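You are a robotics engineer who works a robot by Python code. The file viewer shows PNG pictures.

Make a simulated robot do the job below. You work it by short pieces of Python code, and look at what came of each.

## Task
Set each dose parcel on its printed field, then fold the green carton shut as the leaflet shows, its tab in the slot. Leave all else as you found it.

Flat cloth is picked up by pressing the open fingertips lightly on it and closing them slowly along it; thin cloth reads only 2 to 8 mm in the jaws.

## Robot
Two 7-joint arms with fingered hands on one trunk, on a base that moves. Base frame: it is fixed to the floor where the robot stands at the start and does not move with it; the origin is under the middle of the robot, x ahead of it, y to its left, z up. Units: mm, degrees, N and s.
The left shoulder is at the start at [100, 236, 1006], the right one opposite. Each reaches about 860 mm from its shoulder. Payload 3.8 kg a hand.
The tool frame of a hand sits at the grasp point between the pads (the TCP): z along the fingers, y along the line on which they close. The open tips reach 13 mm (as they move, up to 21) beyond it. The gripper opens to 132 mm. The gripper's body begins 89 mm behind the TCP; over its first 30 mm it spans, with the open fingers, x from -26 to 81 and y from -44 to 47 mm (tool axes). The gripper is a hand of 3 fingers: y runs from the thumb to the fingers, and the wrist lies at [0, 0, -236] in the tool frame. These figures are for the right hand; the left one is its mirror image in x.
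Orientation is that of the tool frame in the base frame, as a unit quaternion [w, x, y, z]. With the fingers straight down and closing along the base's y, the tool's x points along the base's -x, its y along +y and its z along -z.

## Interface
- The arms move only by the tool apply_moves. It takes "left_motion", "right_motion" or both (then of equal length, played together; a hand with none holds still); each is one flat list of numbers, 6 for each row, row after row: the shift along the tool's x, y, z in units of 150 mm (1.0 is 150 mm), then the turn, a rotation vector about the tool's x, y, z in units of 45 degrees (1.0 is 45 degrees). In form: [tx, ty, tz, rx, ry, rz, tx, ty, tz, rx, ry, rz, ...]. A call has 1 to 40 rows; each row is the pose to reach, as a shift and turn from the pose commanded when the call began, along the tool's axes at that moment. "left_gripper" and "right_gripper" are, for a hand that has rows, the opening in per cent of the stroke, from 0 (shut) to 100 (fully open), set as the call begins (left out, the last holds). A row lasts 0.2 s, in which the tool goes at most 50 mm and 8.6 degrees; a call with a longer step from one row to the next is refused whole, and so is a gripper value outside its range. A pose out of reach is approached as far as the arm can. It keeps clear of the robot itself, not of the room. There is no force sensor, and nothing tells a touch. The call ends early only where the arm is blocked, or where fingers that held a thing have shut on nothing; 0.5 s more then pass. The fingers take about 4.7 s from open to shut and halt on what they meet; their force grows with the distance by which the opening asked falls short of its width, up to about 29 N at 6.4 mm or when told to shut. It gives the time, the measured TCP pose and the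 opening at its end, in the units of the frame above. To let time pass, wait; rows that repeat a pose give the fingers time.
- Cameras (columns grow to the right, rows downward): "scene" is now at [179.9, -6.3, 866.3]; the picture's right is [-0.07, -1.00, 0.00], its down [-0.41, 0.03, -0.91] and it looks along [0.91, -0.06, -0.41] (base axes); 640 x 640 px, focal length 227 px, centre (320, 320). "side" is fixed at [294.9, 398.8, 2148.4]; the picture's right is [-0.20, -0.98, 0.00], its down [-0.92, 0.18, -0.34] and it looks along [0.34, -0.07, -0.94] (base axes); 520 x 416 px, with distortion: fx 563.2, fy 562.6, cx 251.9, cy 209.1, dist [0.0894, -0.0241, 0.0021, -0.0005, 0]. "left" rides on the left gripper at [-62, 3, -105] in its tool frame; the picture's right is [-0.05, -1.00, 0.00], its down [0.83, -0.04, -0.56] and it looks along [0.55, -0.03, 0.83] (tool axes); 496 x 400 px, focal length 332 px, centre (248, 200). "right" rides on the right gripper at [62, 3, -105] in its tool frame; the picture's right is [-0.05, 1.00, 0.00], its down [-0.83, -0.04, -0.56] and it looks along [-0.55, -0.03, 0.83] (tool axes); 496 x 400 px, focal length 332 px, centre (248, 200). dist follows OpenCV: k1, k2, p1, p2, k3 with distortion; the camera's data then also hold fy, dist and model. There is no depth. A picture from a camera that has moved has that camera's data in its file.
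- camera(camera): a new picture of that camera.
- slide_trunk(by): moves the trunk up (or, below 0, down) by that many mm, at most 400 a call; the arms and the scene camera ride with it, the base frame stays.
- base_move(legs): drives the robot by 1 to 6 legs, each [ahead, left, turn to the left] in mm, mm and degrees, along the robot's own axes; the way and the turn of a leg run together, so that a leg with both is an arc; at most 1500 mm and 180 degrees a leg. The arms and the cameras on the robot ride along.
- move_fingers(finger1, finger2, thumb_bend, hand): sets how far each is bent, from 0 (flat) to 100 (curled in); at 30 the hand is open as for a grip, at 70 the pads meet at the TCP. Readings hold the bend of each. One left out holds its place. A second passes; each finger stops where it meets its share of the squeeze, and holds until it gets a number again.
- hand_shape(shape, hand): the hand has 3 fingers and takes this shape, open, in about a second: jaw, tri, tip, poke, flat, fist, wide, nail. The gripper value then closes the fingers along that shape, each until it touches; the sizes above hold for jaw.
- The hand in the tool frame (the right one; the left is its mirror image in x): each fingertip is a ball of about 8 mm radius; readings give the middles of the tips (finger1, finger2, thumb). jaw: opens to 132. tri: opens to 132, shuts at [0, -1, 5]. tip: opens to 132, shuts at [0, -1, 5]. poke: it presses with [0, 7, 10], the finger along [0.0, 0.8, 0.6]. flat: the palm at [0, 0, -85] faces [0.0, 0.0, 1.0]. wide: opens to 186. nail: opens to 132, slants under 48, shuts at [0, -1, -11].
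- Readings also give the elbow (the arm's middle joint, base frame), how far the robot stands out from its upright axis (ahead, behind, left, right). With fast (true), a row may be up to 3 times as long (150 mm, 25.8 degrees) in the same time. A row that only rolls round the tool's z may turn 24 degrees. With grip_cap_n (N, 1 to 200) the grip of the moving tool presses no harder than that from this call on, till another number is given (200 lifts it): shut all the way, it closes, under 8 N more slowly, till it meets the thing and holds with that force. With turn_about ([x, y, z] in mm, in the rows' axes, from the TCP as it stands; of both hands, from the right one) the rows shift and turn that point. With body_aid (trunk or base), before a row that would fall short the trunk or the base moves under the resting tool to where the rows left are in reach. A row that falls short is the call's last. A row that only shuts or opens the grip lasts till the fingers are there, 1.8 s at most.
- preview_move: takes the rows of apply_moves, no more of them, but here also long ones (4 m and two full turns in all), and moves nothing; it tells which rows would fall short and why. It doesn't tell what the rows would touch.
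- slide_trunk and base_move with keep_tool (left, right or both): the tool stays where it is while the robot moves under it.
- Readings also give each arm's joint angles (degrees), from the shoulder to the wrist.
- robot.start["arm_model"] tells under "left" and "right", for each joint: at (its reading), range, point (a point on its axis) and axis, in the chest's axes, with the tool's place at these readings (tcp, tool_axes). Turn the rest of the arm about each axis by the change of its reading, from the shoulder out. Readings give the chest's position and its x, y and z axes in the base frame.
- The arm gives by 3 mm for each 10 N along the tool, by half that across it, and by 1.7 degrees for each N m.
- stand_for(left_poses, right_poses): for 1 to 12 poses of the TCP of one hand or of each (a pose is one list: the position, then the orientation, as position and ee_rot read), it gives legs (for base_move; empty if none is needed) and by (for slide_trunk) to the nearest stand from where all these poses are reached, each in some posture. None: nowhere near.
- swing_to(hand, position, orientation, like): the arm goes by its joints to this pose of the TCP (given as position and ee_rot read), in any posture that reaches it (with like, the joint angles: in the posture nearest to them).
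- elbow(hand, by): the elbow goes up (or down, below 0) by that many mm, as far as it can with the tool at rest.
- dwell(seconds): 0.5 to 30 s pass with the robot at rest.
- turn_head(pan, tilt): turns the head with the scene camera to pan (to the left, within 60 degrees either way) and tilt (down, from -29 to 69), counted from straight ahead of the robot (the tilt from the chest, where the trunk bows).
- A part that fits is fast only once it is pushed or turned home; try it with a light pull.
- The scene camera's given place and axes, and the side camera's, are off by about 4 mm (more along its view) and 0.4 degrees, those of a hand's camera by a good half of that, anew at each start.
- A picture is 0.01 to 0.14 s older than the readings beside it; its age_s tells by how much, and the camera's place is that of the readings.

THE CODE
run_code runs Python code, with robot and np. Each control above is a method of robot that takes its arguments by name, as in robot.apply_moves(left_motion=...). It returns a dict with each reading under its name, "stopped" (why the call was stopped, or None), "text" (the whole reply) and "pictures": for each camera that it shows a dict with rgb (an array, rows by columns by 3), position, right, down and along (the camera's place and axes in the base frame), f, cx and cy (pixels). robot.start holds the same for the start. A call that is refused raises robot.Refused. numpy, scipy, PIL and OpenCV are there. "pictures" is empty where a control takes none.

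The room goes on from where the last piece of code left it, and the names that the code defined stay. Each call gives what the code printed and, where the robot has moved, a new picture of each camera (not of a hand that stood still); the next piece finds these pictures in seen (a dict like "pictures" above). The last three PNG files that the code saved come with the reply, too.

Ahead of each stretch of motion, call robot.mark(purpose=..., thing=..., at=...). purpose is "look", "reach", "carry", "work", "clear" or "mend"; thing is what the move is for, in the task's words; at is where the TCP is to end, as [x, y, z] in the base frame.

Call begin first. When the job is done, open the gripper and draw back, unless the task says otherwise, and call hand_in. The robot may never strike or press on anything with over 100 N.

Request:
begin()

```text
The code runs in /workdir/runs/start0.
time_s: 0.0
left_position: [477.6, 231.5, 907.9]
left_ee_rot: [0.0, 0.001, 1.0, 0.0]
left_finger_gap: 131.7
left_shape: jaw
left_bend: [30.0, 30.0, 30.0]
left_fingertips: [[-12.0, 74.6, 5.3], [11.7, 74.1, 5.0], [0.0, -75.1, 3.8]]
left_joint angles: [100.0, 71.7, -36.2, 110.7, -81.0, 115.2, -26.0]
left_elbow: [333.6, 458.4, 1016.5]
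right_position: [358.1, -98.1, 983.1]
right_ee_rot: [0.0, 0.0, 1.0, -0.001]
right_finger_gap: 131.9
right_shape: jaw
right_bend: [30.0, 30.0, 30.0]
right_fingertips: [[12.0, 74.7, 4.5], [-12.7, 74.1, 4.8], [-0.6, -75.2, 4.2]]
right_joint angles: [123.1, 55.3, -41.7, 121.4, 118.7, -115.2, 12.8]
right_elbow: [390.2, -359.4, 1082.8]
trunk travel left (down, up): [-307.0, 174.0]
robot x, y, heading: [2.6, -3.0, 0.2]
stands out: [565.0, 288.0, 535.0, 433.0]
chest position: [54.0, -0.3, 1008.4]
chest axes: [[0.8473, 0.0, -0.5312], [0.0, 1.0, 0.0], [0.5312, 0.0, 0.8473]]
head pan, tilt: [-3.9, 24.4]
at 0 s; pictures: scene, right, left, side
```

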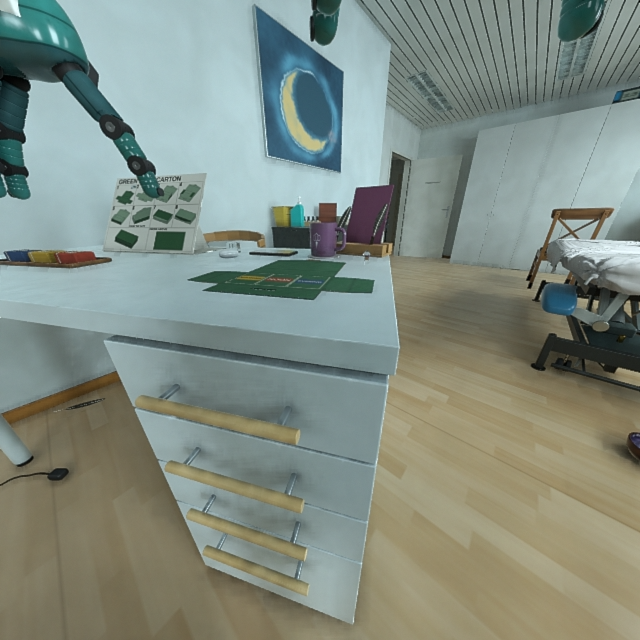

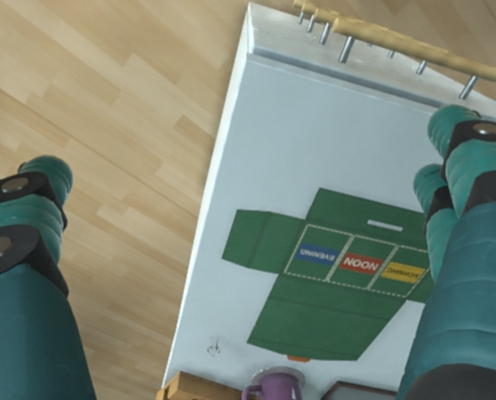

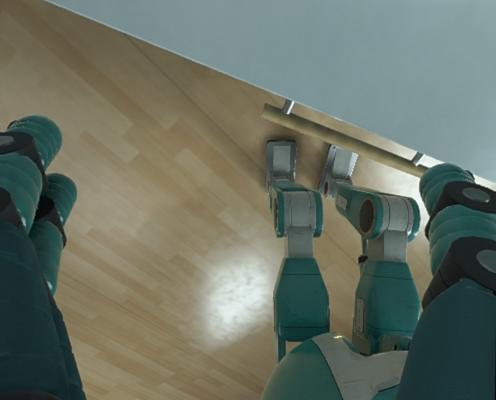

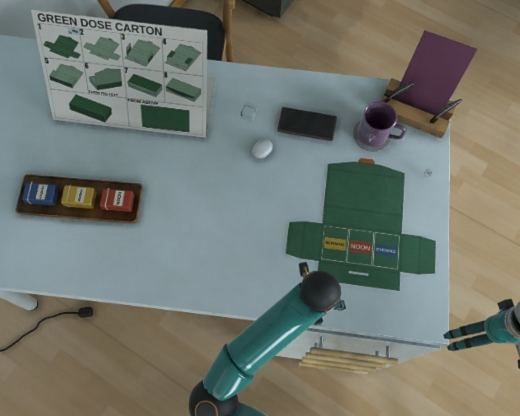

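```python
from PIL import Image
import cv2
print(robot.start.keys())
for k,v in robot.start['pictures'].items():
    print(k,{a:(b if a!='rgb' else b.shape) for a,b in v.items()})
print(robot.start['arm_model'])
def up(img,box,s,name):
    x0,y0,x1,y1=box
    c=img[y0:y1,x0:x1]
    Image.fromarray(c).resize((int((x1-x0)*s),int((y1-y0)*s)),Image.BICUBIC).save(name)
P=robot.start['pictures']
up(P['side']['rgb'],(20,0,220,150),6,'a.png')
up(P['scene']['rgb'],(95,165,220,260),9,'b.png')
up(P['side']['rgb'],(275,145,450,300),6,'c.png')
```

```text
dict_keys(['stopped', 'text', 'time_s', 'left_position', 'left_ee_rot', 'left_finger_gap', 'left_shape', 'left_bend', 'left_fingertips', 'left_joint angles', 'left_elbow', 'right_position', 'right_ee_rot', 'right_finger_gap', 'right_shape', 'right_bend', 'right_fingertips', 'right_joint angles', 'right_elbow', 'trunk travel left (down, up)', 'robot x, y, heading', 'stands out', 'chest position', 'chest axes', 'head pan, tilt', 'pictures', 'arm_model'])
scene {'position': array([179.9,  -6.3, 866.3]), 'right': array([-0.0681, -0.9977,  0.    ]), 'down': array([-0.4122,  0.0281, -0.9106]), 'along': array([ 0.9085, -0.062 , -0.4132]), 'f': 226.8, 'cx': 320.0, 'cy': 320.0, 'age_s': 0.029, 'rgb': (640, 640, 3)}
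right {'position': array([ 296.3,  -95.8, 1086.8]), 'right': array([5.240e-02, 9.987e-01, 6.000e-04]), 'down': array([ 0.8293, -0.0439,  0.5571]), 'along': array([ 0.5564, -0.0287, -0.8305]), 'f': 331.6, 'cx': 248.0, 'cy': 200.0, 'age_s': 0.048, 'rgb': (400, 496, 3)}
left {'position': array([ 539.9,  236.5, 1011.9]), 'right': array([ 0.052 , -0.9986,  0.0011]), 'down': array([-0.8301, -0.0427,  0.556 ]), 'along': array([-0.5552, -0.0299, -0.8312]), 'f': 331.6, 'cx': 248.0, 'cy': 200.0, 'age_s': 0.051, 'rgb': (400, 496, 3)}
side {'position': array([ 294.9,  398.8, 2148.4]), 'right': array([-0.195 , -0.9808,  0.    ]), 'down': array([-0.9209,  0.1831, -0.344 ]), 'along': array([ 0.3374, -0.0671, -0.939 ]), 'f': 563.2, 'cx': 251.9, 'cy': 209.1, 'fy': 562.6, 'dist': array([ 0.0894, -0.0241,  0.0021, -0.0005,  0.    ]), 'model': 'radial', 'age_s': 0.093, 'rgb': (416, 520, 3)}
{'left': {'at': [99.95, 71.73, -36.18, 110.66, -81.05, 115.16, -26.04], 'range': [[-66.0, 170.0], [-23.0, 147.0], [-147.0, 147.0], [2.0, 144.0], [-164.0, 164.0], [-115.0, 115.0], [-172.0, 172.0]], 'point': [[20.0, 173.9, 0.0], [40.1, 235.8, 22.9], [95.4, 308.2, 55.4], [234.2, 459.8, 153.2], [264.1, 397.0, 224.6], [286.5, 232.4, 340.2], [315.7, 232.4, 293.6]], 'axis': [[0.0, -0.9553, -0.2955], [-0.1728, -0.2911, 0.941], [-0.5714, -0.7485, -0.3365], [0.7496, -0.3091, -0.5853], [-0.111, 0.8131, -0.5715], [0.7612, 0.4392, 0.4771], [-0.5311, 0.0001, 0.8473]], 'slides': [False, False, False, False, False, False, False], 'tcp': [412.1, 232.4, 140.0], 'tool_axes': [[-0.8473, -0.0002, -0.5311], [-0.0001, 1.0, -0.0002], [0.5311, -0.0001, -0.8473]]}, 'right': {'at': [123.05, 55.32, -41.73, 121.38, 118.71, -115.17, 12.83], 'range': [[-66.0, 170.0], [-23.0, 147.0], [-147.0, 147.0], [2.0, 144.0], [-164.0, 164.0], [-115.0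, 115.0], [-172.0, 172.0]], 'point': [[20.0, -173.9, 0.0], [37.1, -233.6, 30.1], [100.9, -278.4, 87.4], [247.8, -360.7, 240.5], [225.7, -276.8, 289.6], [145.4, -98.2, 340.8], [174.8, -98.2, 294.2]], 'axis': [[0.0, -0.9553, 0.2955], [0.5454, -0.2477, -0.8007], [0.6593, -0.4631, 0.5923], [-0.7493, -0.4702, 0.4663], [-0.3967, 0.8825, 0.2525], [0.825, 0.2222, 0.5196], [0.5329, -0.0002, -0.8462]], 'slides': [False, False, False, False, False, False, False], 'tcp': [271.4, -98.2, 140.8], 'tool_axes': [[-0.8462, 0.0, -0.5329], [0.0001, 1.0, -0.0002], [0.5329, -0.0002, -0.8462]]}}
at 0 s; pictures: a.png, b.png, c.png
```

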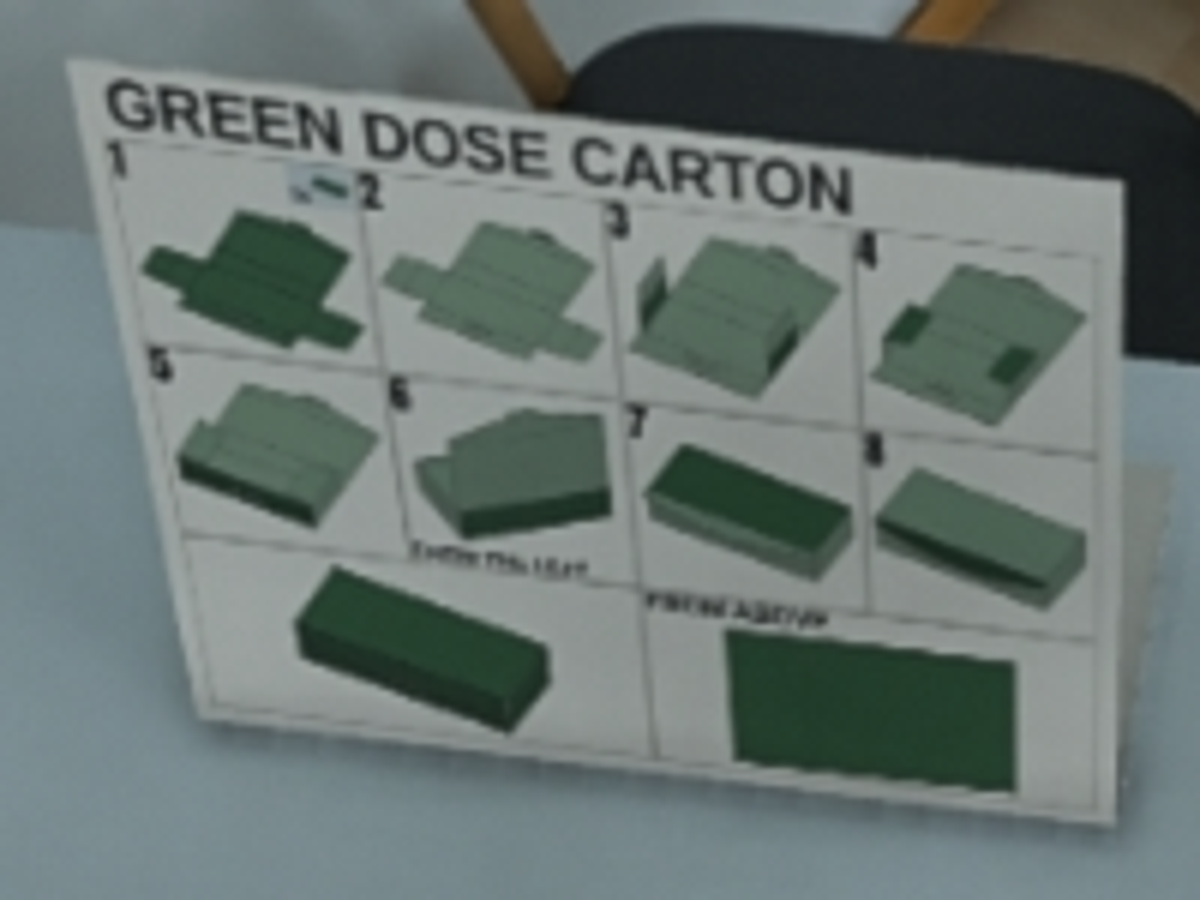

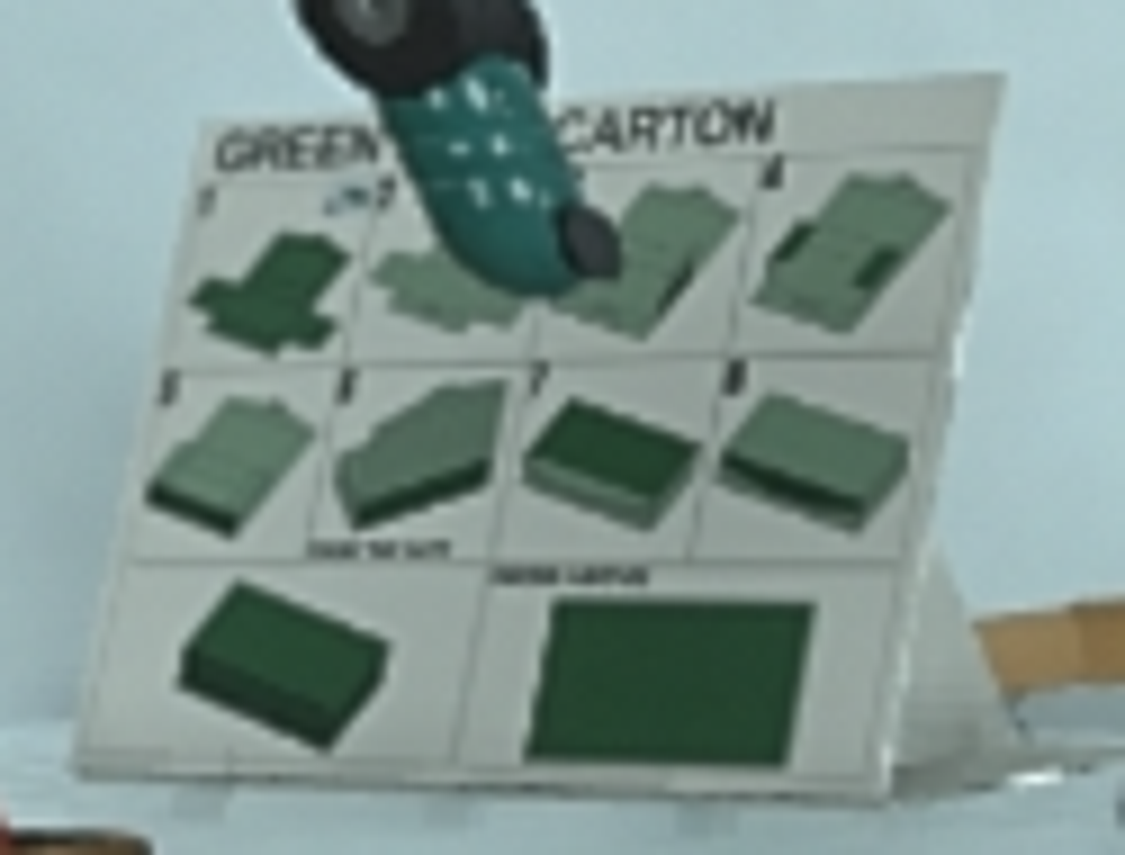

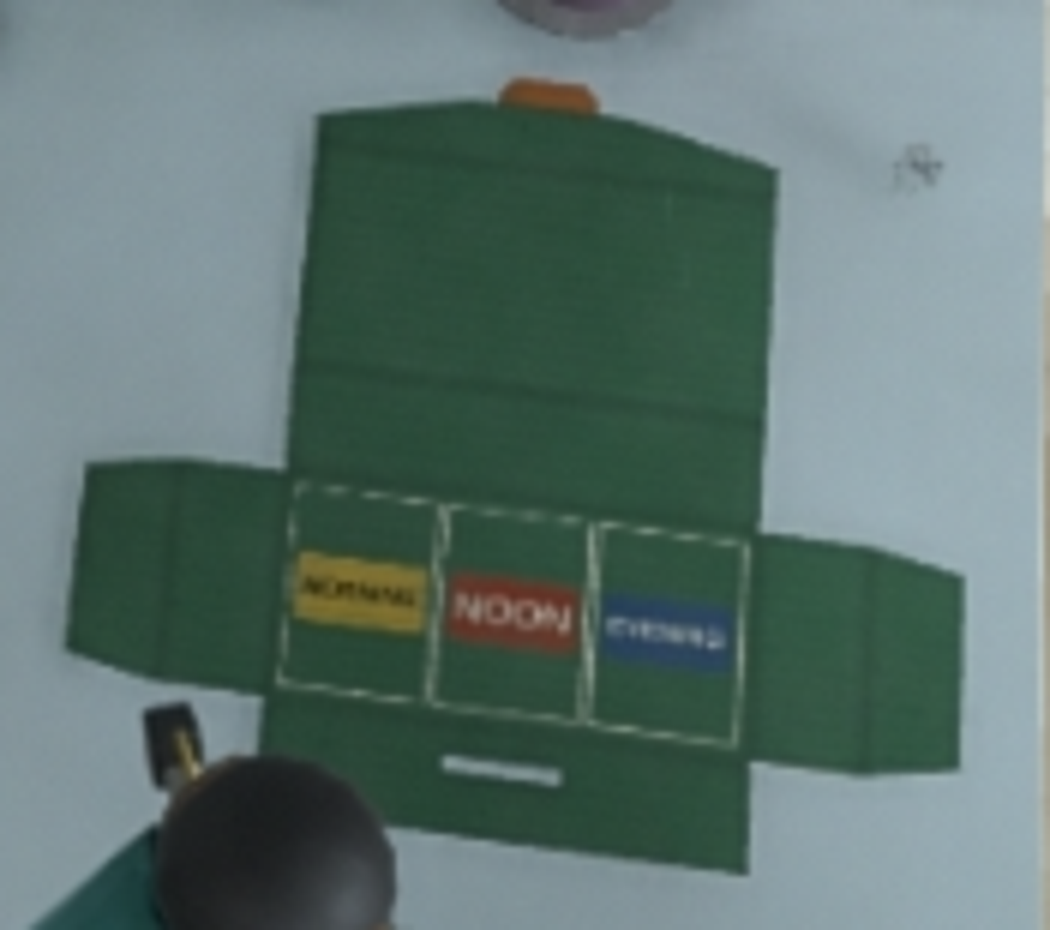

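```python
def ray(p,u,v):
    fx=p['f'];fy=p.get('fy',fx)
    if 'dist' in p and p.get('dist') is not None:
        K=np.array([[fx,0,p['cx']],[0,fy,p['cy']],[0,0,1.]])
        x,y=cv2.undistortPoints(np.array([[[u,v]]],float),K,np.array(p['dist'],float))[0,0]
    else:
        x=(u-p['cx'])/fx;y=(v-p['cy'])/fy
    d=x*np.array(p['right'])+y*np.array(p['down'])+np.array(p['along'])
    return np.array(p['position'],float),d/np.linalg.norm(d)
def proj(p,X):
    X=np.atleast_2d(np.array(X,float))-np.array(p['position'])
    c=np.stack([X@np.array(p['right']),X@np.array(p['down']),X@np.array(p['along'])],1)
    fx=p['f'];fy=p.get('fy',fx)
    x=c[:,0]/c[:,2];y=c[:,1]/c[:,2]
    if p.get('dist') is not None:
        k1,k2,p1,p2,k3=p['dist'];r2=x*x+y*y
        rad=1+k1*r2+k2*r2**2+k3*r2**3
        x,y=x*rad+2*p1*x*y+p2*(r2+2*x*x), y*rad+p1*(r2+2*y*y)+2*p2*x*y
    return np.stack([fx*x+p['cx'],fy*y+p['cy']],1)
def onz(p,u,v,z):
    o,d=ray(p,u,v);return o+d*(z-o[2])/d[2]
def tri(obs):
    A=np.zeros((3,3));b=np.zeros(3)
    rs=[ray(*o) for o in obs]
    for o,d in rs:
        M=np.eye(3)-np.outer(d,d);A+=M;b+=M@o
    X=np.linalg.solve(A,b)
    return X,[float(np.linalg.norm(np.cross(X-o,d))) for o,d in rs]
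def upg(img,box,s,name,step=10):
    x0,y0,x1,y1=box
    c=np.ascontiguousarray(img[y0:y1,x0:x1])
    im=cv2.resize(c,None,fx=s,fy=s,interpolation=cv2.INTER_CUBIC)
    for x in range((x0//step+1)*step,x1,step):
        X=int((x-x0+0.5)*s);cv2.line(im,(X,0),(X,8),(255,0,0),1);cv2.putText(im,str(x),(X-12,20),0,0.4,(255,0,0),1)
    for y in range((y0//step+1)*step,y1,step):
        Y=int((y-y0+0.5)*s);cv2.line(im,(0,Y),(8,Y),(255,0,0),1);cv2.putText(im,str(y),(10,Y+4),0,0.4,(255,0,0),1)
    Image.fromarray(im).save(name)
upg(P['right']['rgb'],(210,175,450,375),5,'a.png')
upg(P['scene']['rgb'],(180,235,400,310),6,'b.png')
upg(P['side']['rgb'],(5,165,155,235),8,'c.png')
```

```text
at 0 s; pictures: a.png, b.png, c.png
```

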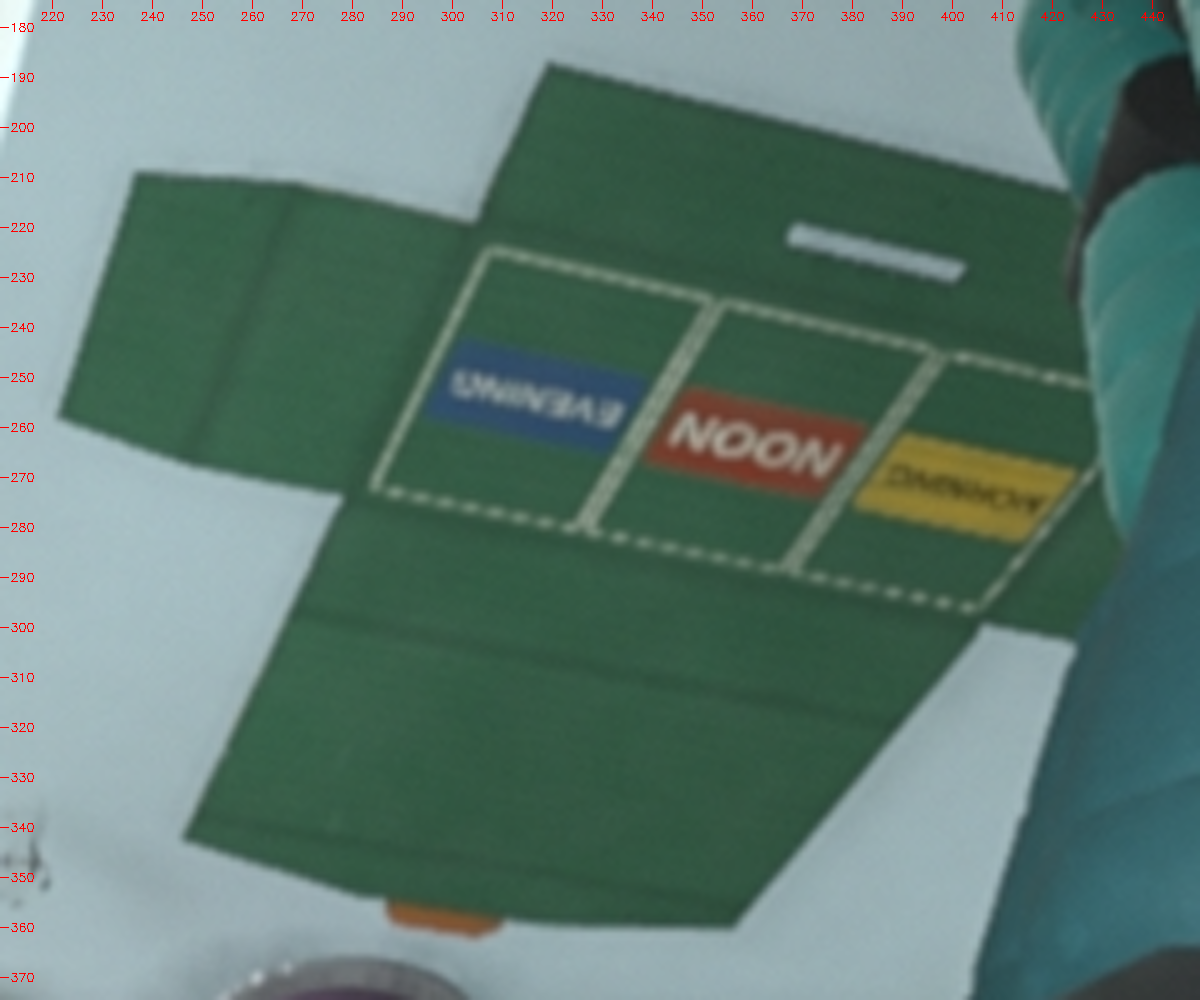

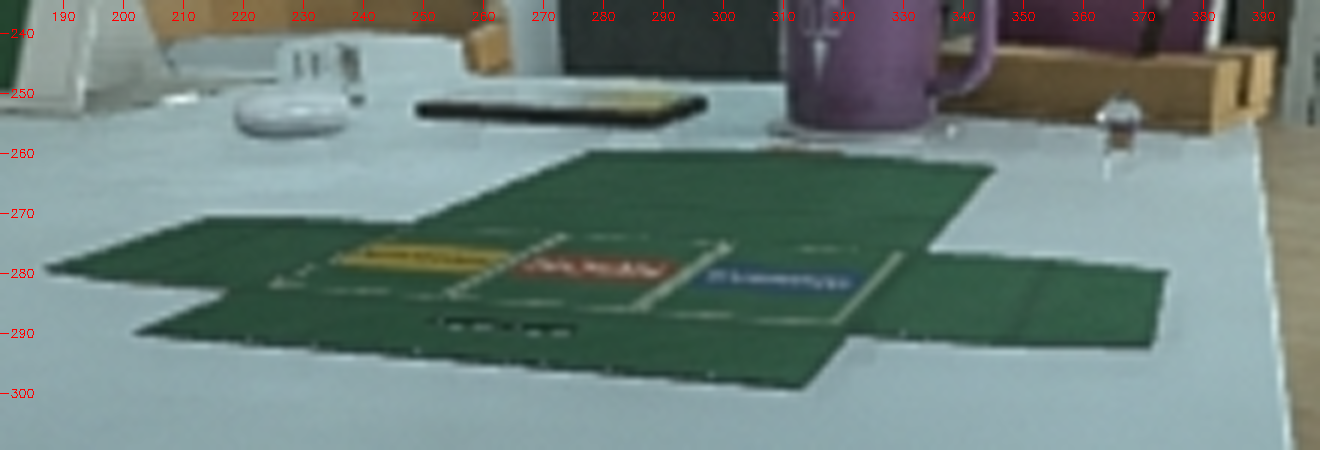

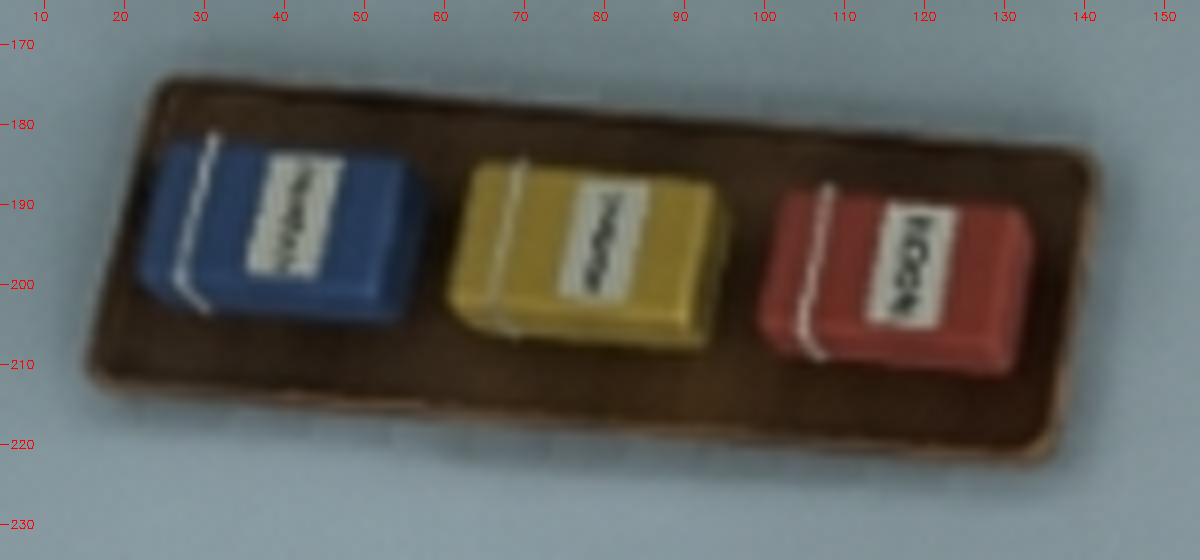

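```python
pts={
'fwR':dict(right=(319.3,186.9),side=(399.2,290.3),scene=(313.3,299.5)),
'bFR':dict(right=(305.1,218.9),side=(399.5,271.5),scene=(320.8,290.7)),
'rfF':dict(right=(236.7,208.9),side=(434.5,272.8),scene=(371.5,292.5)),
'rfB':dict(right=(221.1,257.5),side=(435.2,240.5),scene=(374.3,279.7)),
'bBR':dict(right=(278.3,273.5),side=(401.2,233.3),scene=(334.3,276.2)),
'lidR':dict(right=(246.3,342.1),side=(404.2,172.8),scene=(345.5,262.3)),
'lidL':dict(right=(356.9,360.1),side=(327.5,163.7),scene=(277.8,259.7)),
'bBL':dict(right=(405.9,299.3),side=(322.2,222.8),scene=(248.2,271.5)),
'lfB':dict(side=(289,221.7),scene=(213.7,270.7)),
'lfF':dict(side=(285.7,252.5),scene=(186.8,279.3)),
}
np.set_printoptions(precision=1,suppress=True)
for off in (0,0.5):
  for k,o in pts.items():
    X,e=tri([(P[c],u+off,v+off) for c,(u,v) in o.items()])
    print(k,X,np.array(e))
  print()
```

```text
fwR [512.5 -19.7 748.4] [3.5 2.1 2. ]
bFR [559.3 -34.6 748.1] [2.8 1.4 1.8]
rfF [ 539.3 -119.7  748.8] [4.2 1.8 2.8]
rfB [ 620.3 -147.5  749.4] [3.9 1.8 2.6]
bBR [655.8 -69.1 749.2] [2.9 2.1 2.2]
lidR [ 819.5 -123.8  749.4] [2.9 0.5 2.6]
lidL [886.2  72.3 748.4] [1.4 1.4 1.2]
bBL [723.1 126.  748.5] [2.3 1.4 1.2]
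lfB [743.7 211.2 748.8] [1.1 1.1]
lfF [663.6 237.8 748.6] [1.3 1.3]

fwR [511.7 -20.1 748.7] [2.1 1.5 1.1]
bFR [558.4 -35.  748.4] [1.3 0.8 0.9]
rfF [ 538.5 -119.9  749. ] [2.7 1.  1.9]
rfB [ 619.4 -147.8  749.6] [2.3 0.9 1.5]
bBR [654.7 -69.5 749.5] [1.3 1.4 1.5]
lidR [ 818.3 -124.2  749.4] [1.  0.5 1.3]
lidL [884.8  71.6 748.5] [1.2 1.5 0.7]
bBL [721.9 125.3 748.7] [1.6 1.1 0.7]
lfB [742.5 210.  747.8] [1. 1.]
lfF [662.3 236.6 747.7] [1.1 1.1]
at 0 s; pictures: none, as the robot has not moved
```

```python
_ray=ray;_proj=proj
def ray(p,u,v): return _ray(p,u+0.5,v+0.5)
def proj(p,X): return _proj(p,X)-0.5
def frame(c,ang,z=0):
    a=np.radians(ang)
    return np.array([c[0],c[1],z],float),np.array([[np.cos(a),-np.sin(a),0],[np.sin(a),np.cos(a),0],[0,0,1]])
def rect(p,O,R,xr,yr,z,s,name=None,step=20):
    # picture: up = +x local, left = +y local
    xs=np.arange(xr[1],xr[0],-1/s);ys=np.arange(yr[1],yr[0],-1/s)
    Y,X=np.meshgrid(ys,xs)
    W=np.stack([X.ravel(),Y.ravel(),np.zeros(X.size)],1)@R.T+O;W[:,2]=z
    uv=proj(p,W).reshape(X.shape+(2,)).astype(np.float32)
    im=cv2.remap(p['rgb'],uv[...,0],uv[...,1],cv2.INTER_CUBIC)
    im=np.ascontiguousarray(im)
    if name:
        ov=im.copy()
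        for x in range(int(np.ceil(xr[0]/step))*step,int(xr[1]),step):
            r=int((xr[1]-x)*s);cv2.line(ov,(0,r),(im.shape[1],r),(255,255,0),1);cv2.putText(im,str(x),(2,r-2),0,0.4,(255,0,0),1);cv2.putText(ov,str(x),(2,r-2),0,0.4,(255,0,0),1)
        for y in range(int(np.ceil(yr[0]/step))*step,int(yr[1]),step):
            c=int((yr[1]-y)*s);cv2.line(ov,(c,0),(c,im.shape[0]),(255,255,0),1);cv2.putText(im,str(y),(c+2,12),0,0.4,(255,0,0),1);cv2.putText(ov,str(y),(c+2,12),0,0.4,(255,0,0),1)
        Image.fromarray(cv2.addWeighted(im,0.8,ov,0.2,0)).save(name)
    return im
cen=(np.array([558.4,-35])+np.array([721.9,125.3]))/2
O,R=frame(cen,-19.1)
print(cen)
rect(P['right'],O,R,(-130,280),(-220,220),749,2.6,'a.png')
rect(P['side'],O,R,(-130,280),(-220,220),749,2.6,'b.png')
rect(P['side'],O,R,(-400,600),(-350,1050),749,0.9,'c.png',step=100)
```

```text
[640.1  45.1]
at 0 s; pictures: a.png, b.png, c.png
```

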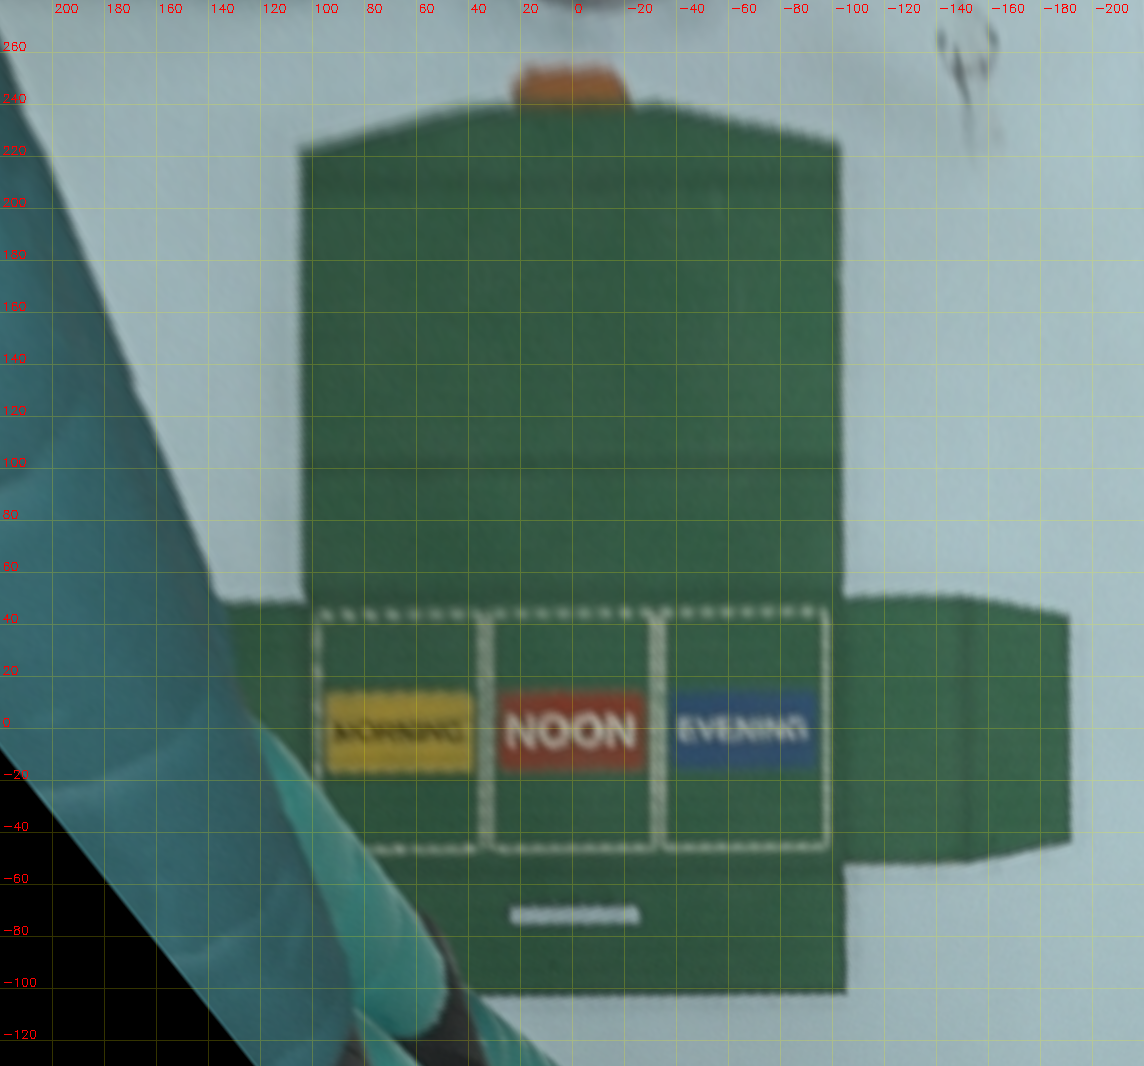

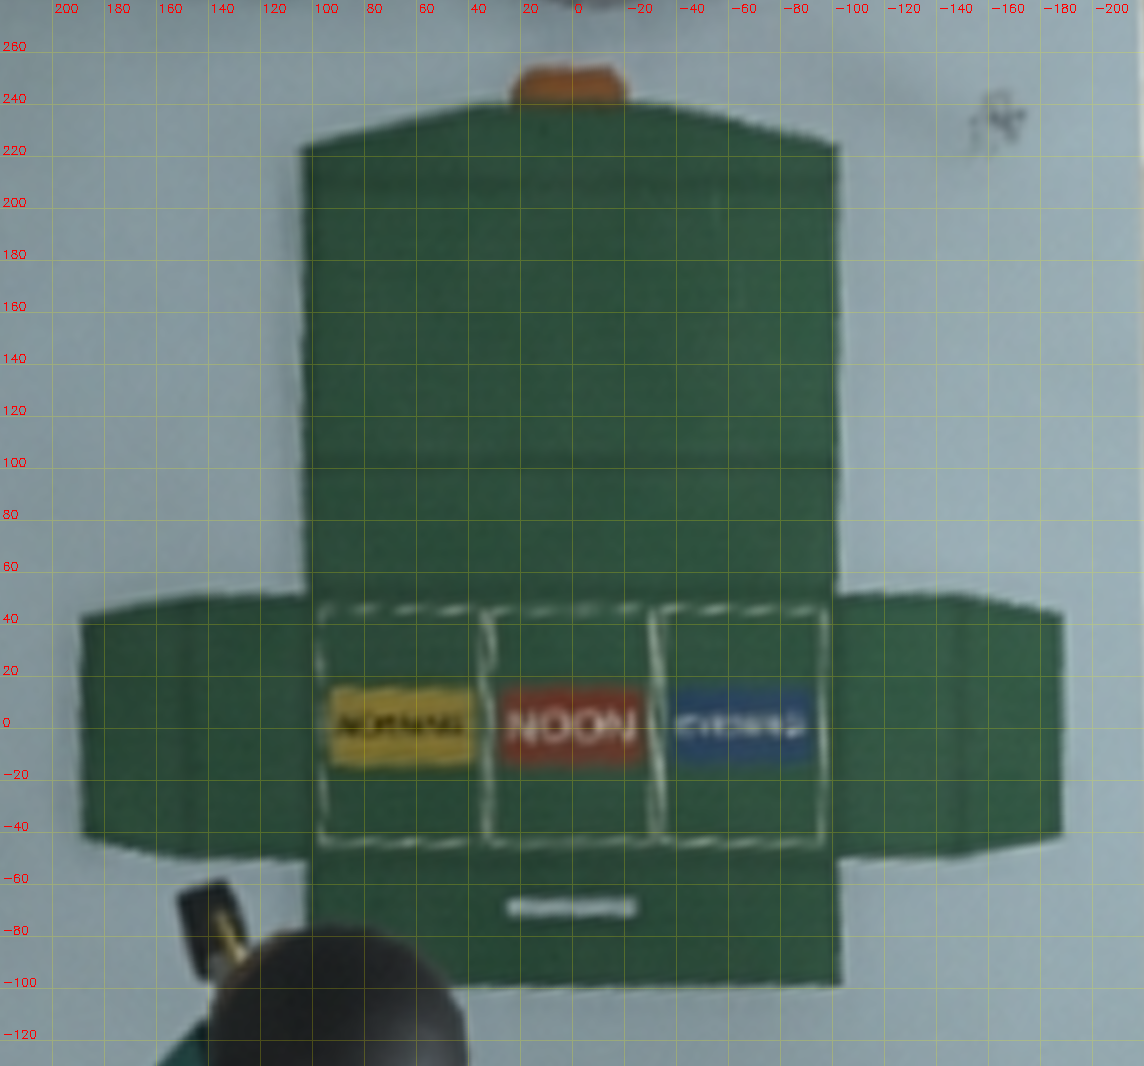

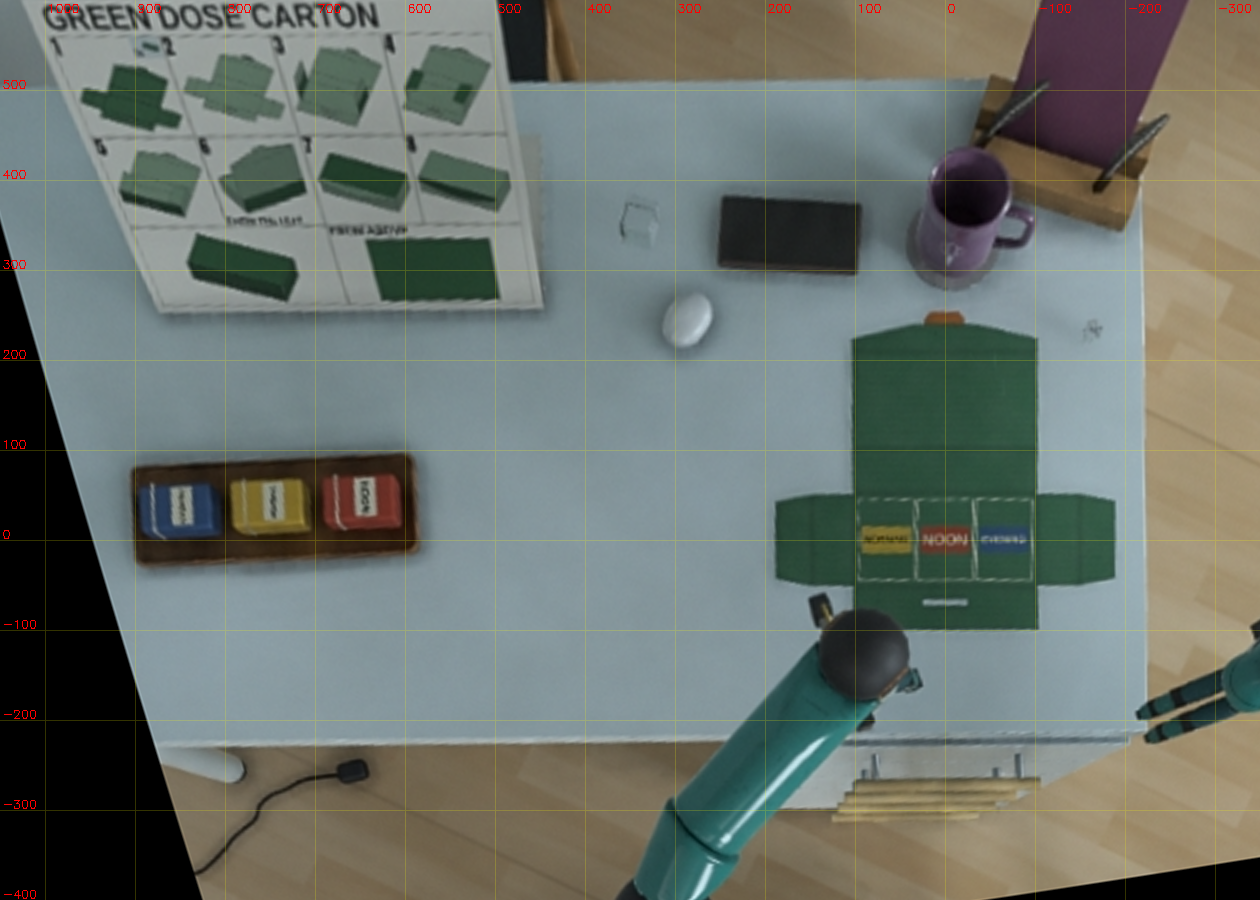

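```python
upg(P['scene']['rgb'],(0,235,125,280),10,'a.png')
upg(P['scene']['rgb'],(0,0,190,210),5,'b.png')
def toC(X): return (np.array(X,float)-O)@R
def toW(x): return np.array(x,float)@R.T+O
for uv in [(282,141),(345,150)]:
    print('foot',onz(P['left'],*uv,30))
print('robot in C',toC([0,0,0]))
print(toC(tri([(P['scene'],137,403),(P['left'],264,111)])[0]))
ims=[robot.camera(camera='scene')['pictures']['scene']['rgb'].astype(float) for i in range(6)]
sc=np.mean(ims,0).astype(np.uint8)
upg(sc,(180,255,380,305),7,'c.png')
```

```text
foot [113.7 103.1  30. ]
foot [  92.9 -104.3   30. ]
robot in C [-590.1 -252.1    0. ]
[-265.8   84.3  648.3]
at 0 s; pictures: a.png, b.png, c.png
```

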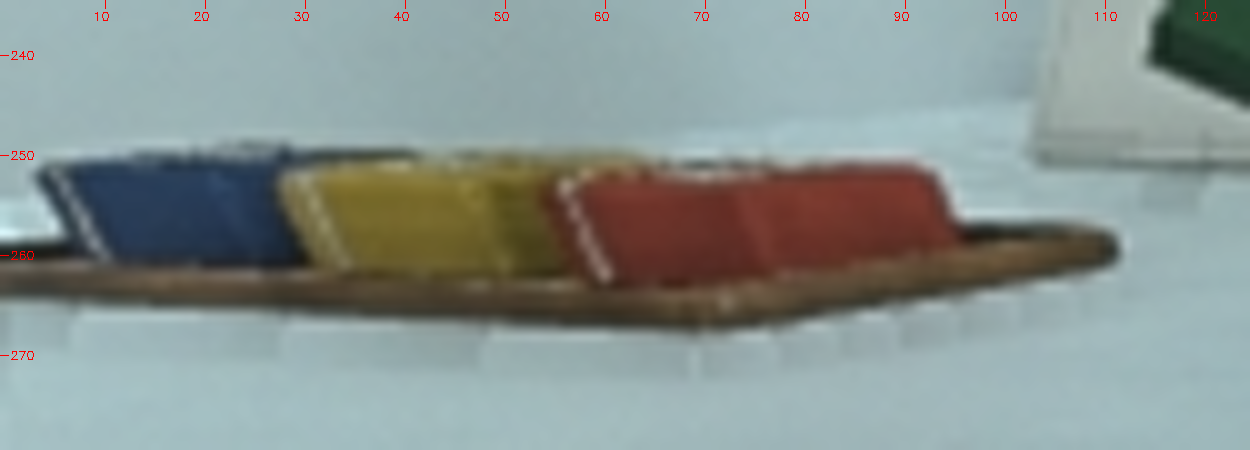

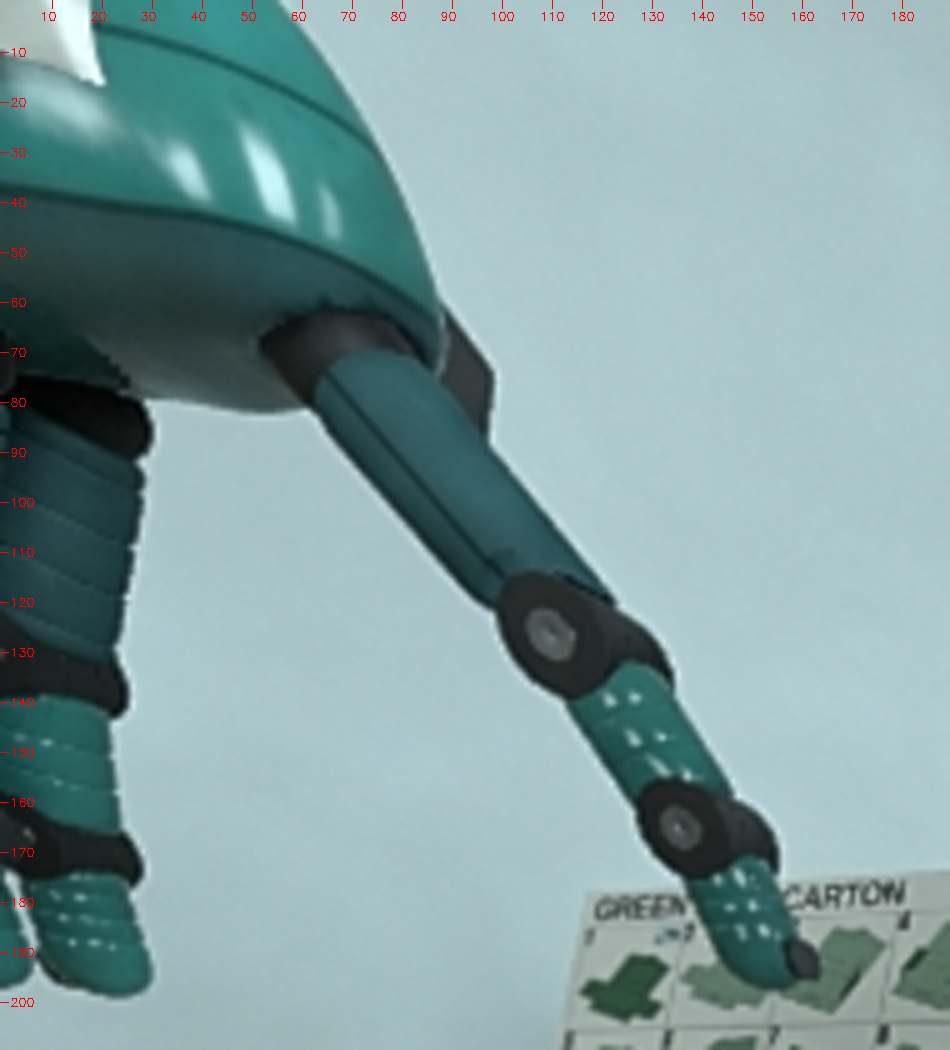

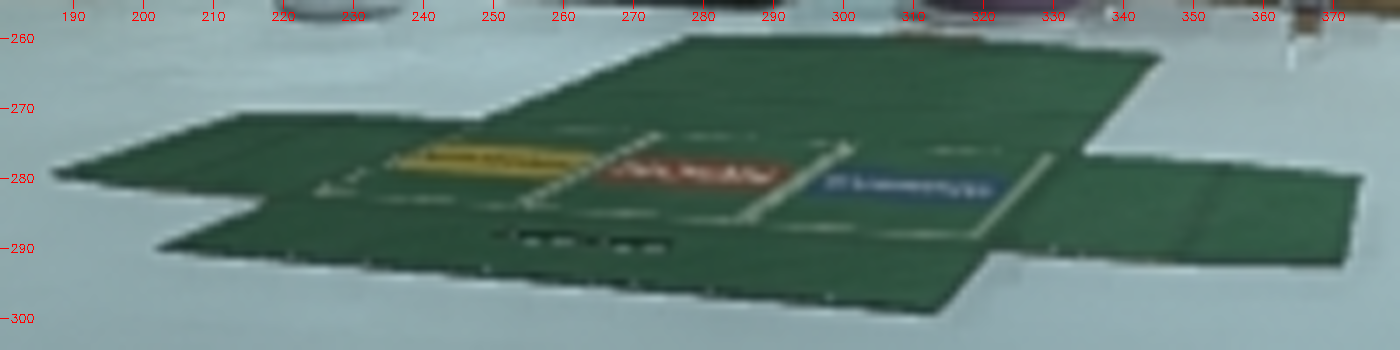

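```python
for a,b in [((73,251.5),(130.5,207)),((92.5,251),(132.5,190.5)),((53.5,252),(99.5,205)),((27.5,251.7),(60.5,202.5)),((3.5,251.3),(22,199.5))]:
    X,e=tri([(P['scene'],*a),(P['side'],*b)]);print(toC(X),np.array(e))
def avgpic(cam,n=6):
    ps=[robot.camera(camera=cam)['pictures'][cam] for i in range(n)]
    p=dict(ps[-1]);p['rgb']=np.mean([q['rgb'].astype(float) for q in ps],0).round().astype(np.uint8);return p
side0=avgpic('side')
rect(side0,O,R,(-50,120),(570,920),790,3.4,'a.png')
from scipy.spatial.transform import Rotation as Rot, Slerp
from scipy.optimize import least_squares
AM=robot.start['arm_model']
def fk(h,q,full=False):
    m=AM[h];Rm=np.eye(3);t=np.zeros(3);pts=[]
    for i in range(7):
        p=np.array(m['point'][i]);a=np.array(m['axis'][i]);a=a/np.linalg.norm(a)
        pts.append(Rm@p+t)
        Ri=Rot.from_rotvec(a*np.radians(q[i]-m['at'][i])).as_matrix()
        t=Rm@(p-Ri@p)+t;Rm=Rm@Ri
    T=Rm@np.array(m['tcp'])+t;A=Rm@np.array(m['tool_axes']).T
    return (T,A,np.array(pts)) if full else (T,A)
S=robot.start
Cp=np.array(S['chest position']);Ca=np.array(S['chest axes']).T
for h in('left','right'):
    T,A,pp=fk(h,S[h+'_joint angles'],True);print(Ca@T+Cp);print(np.round(Ca@A,2));print(pp@Ca.T+Cp)
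# leaflet, straightened
src=np.float32([[31,9.5],[207.5,30],[205.5,137],[53,119.5]]);dst=np.float32([[0,0],[1200,0],[1200,900],[0,900]])
Image.fromarray(cv2.warpPerspective(side0['rgb'],cv2.getPerspectiveTransform(src,dst),(1200,900),flags=cv2.INTER_CUBIC)).save('b.png')
```

```text
[ 14.8 599.3 781.7] [1.2 1.2]
[ 62.4 605.2 776.6] [1.2 1.2]
[ 13.  679.4 777.1] [1. 1.]
[  7.6 779.9 774.9] [1.5 1.5]
[  3.1 879.2 773.1] [1.5 1.5]
[477.2 231.8 908.3]
[[-1.  0. -0.]
 [ 0.  1.  0.]
 [ 0.  0. -1.]]
[[  70.9  173.6  997.8]
 [ 100.1  235.5 1006.5]
 [ 164.3  307.9 1004.7]
 [ 334.   459.3 1013.9]
 [ 397.1  396.4 1058.5]
 [ 477.2  231.7 1144.6]
 [ 477.2  231.8 1089.6]]
[358.7 -98.4 983.8]
[[-1. -0.  0.]
 [-0.  1. -0.]
 [-0. -0. -1.]]
[[  70.9 -174.2  997.8]
 [ 101.4 -233.9 1014.2]
 [ 185.9 -278.7 1028.9]
 [ 391.7 -360.8 1080.8]
 [ 398.9 -277.  1134.2]
 [ 357.8  -98.4 1220.2]
 [ 358.1  -98.4 1165.1]]
at 0 s; pictures: a.png, b.png
```

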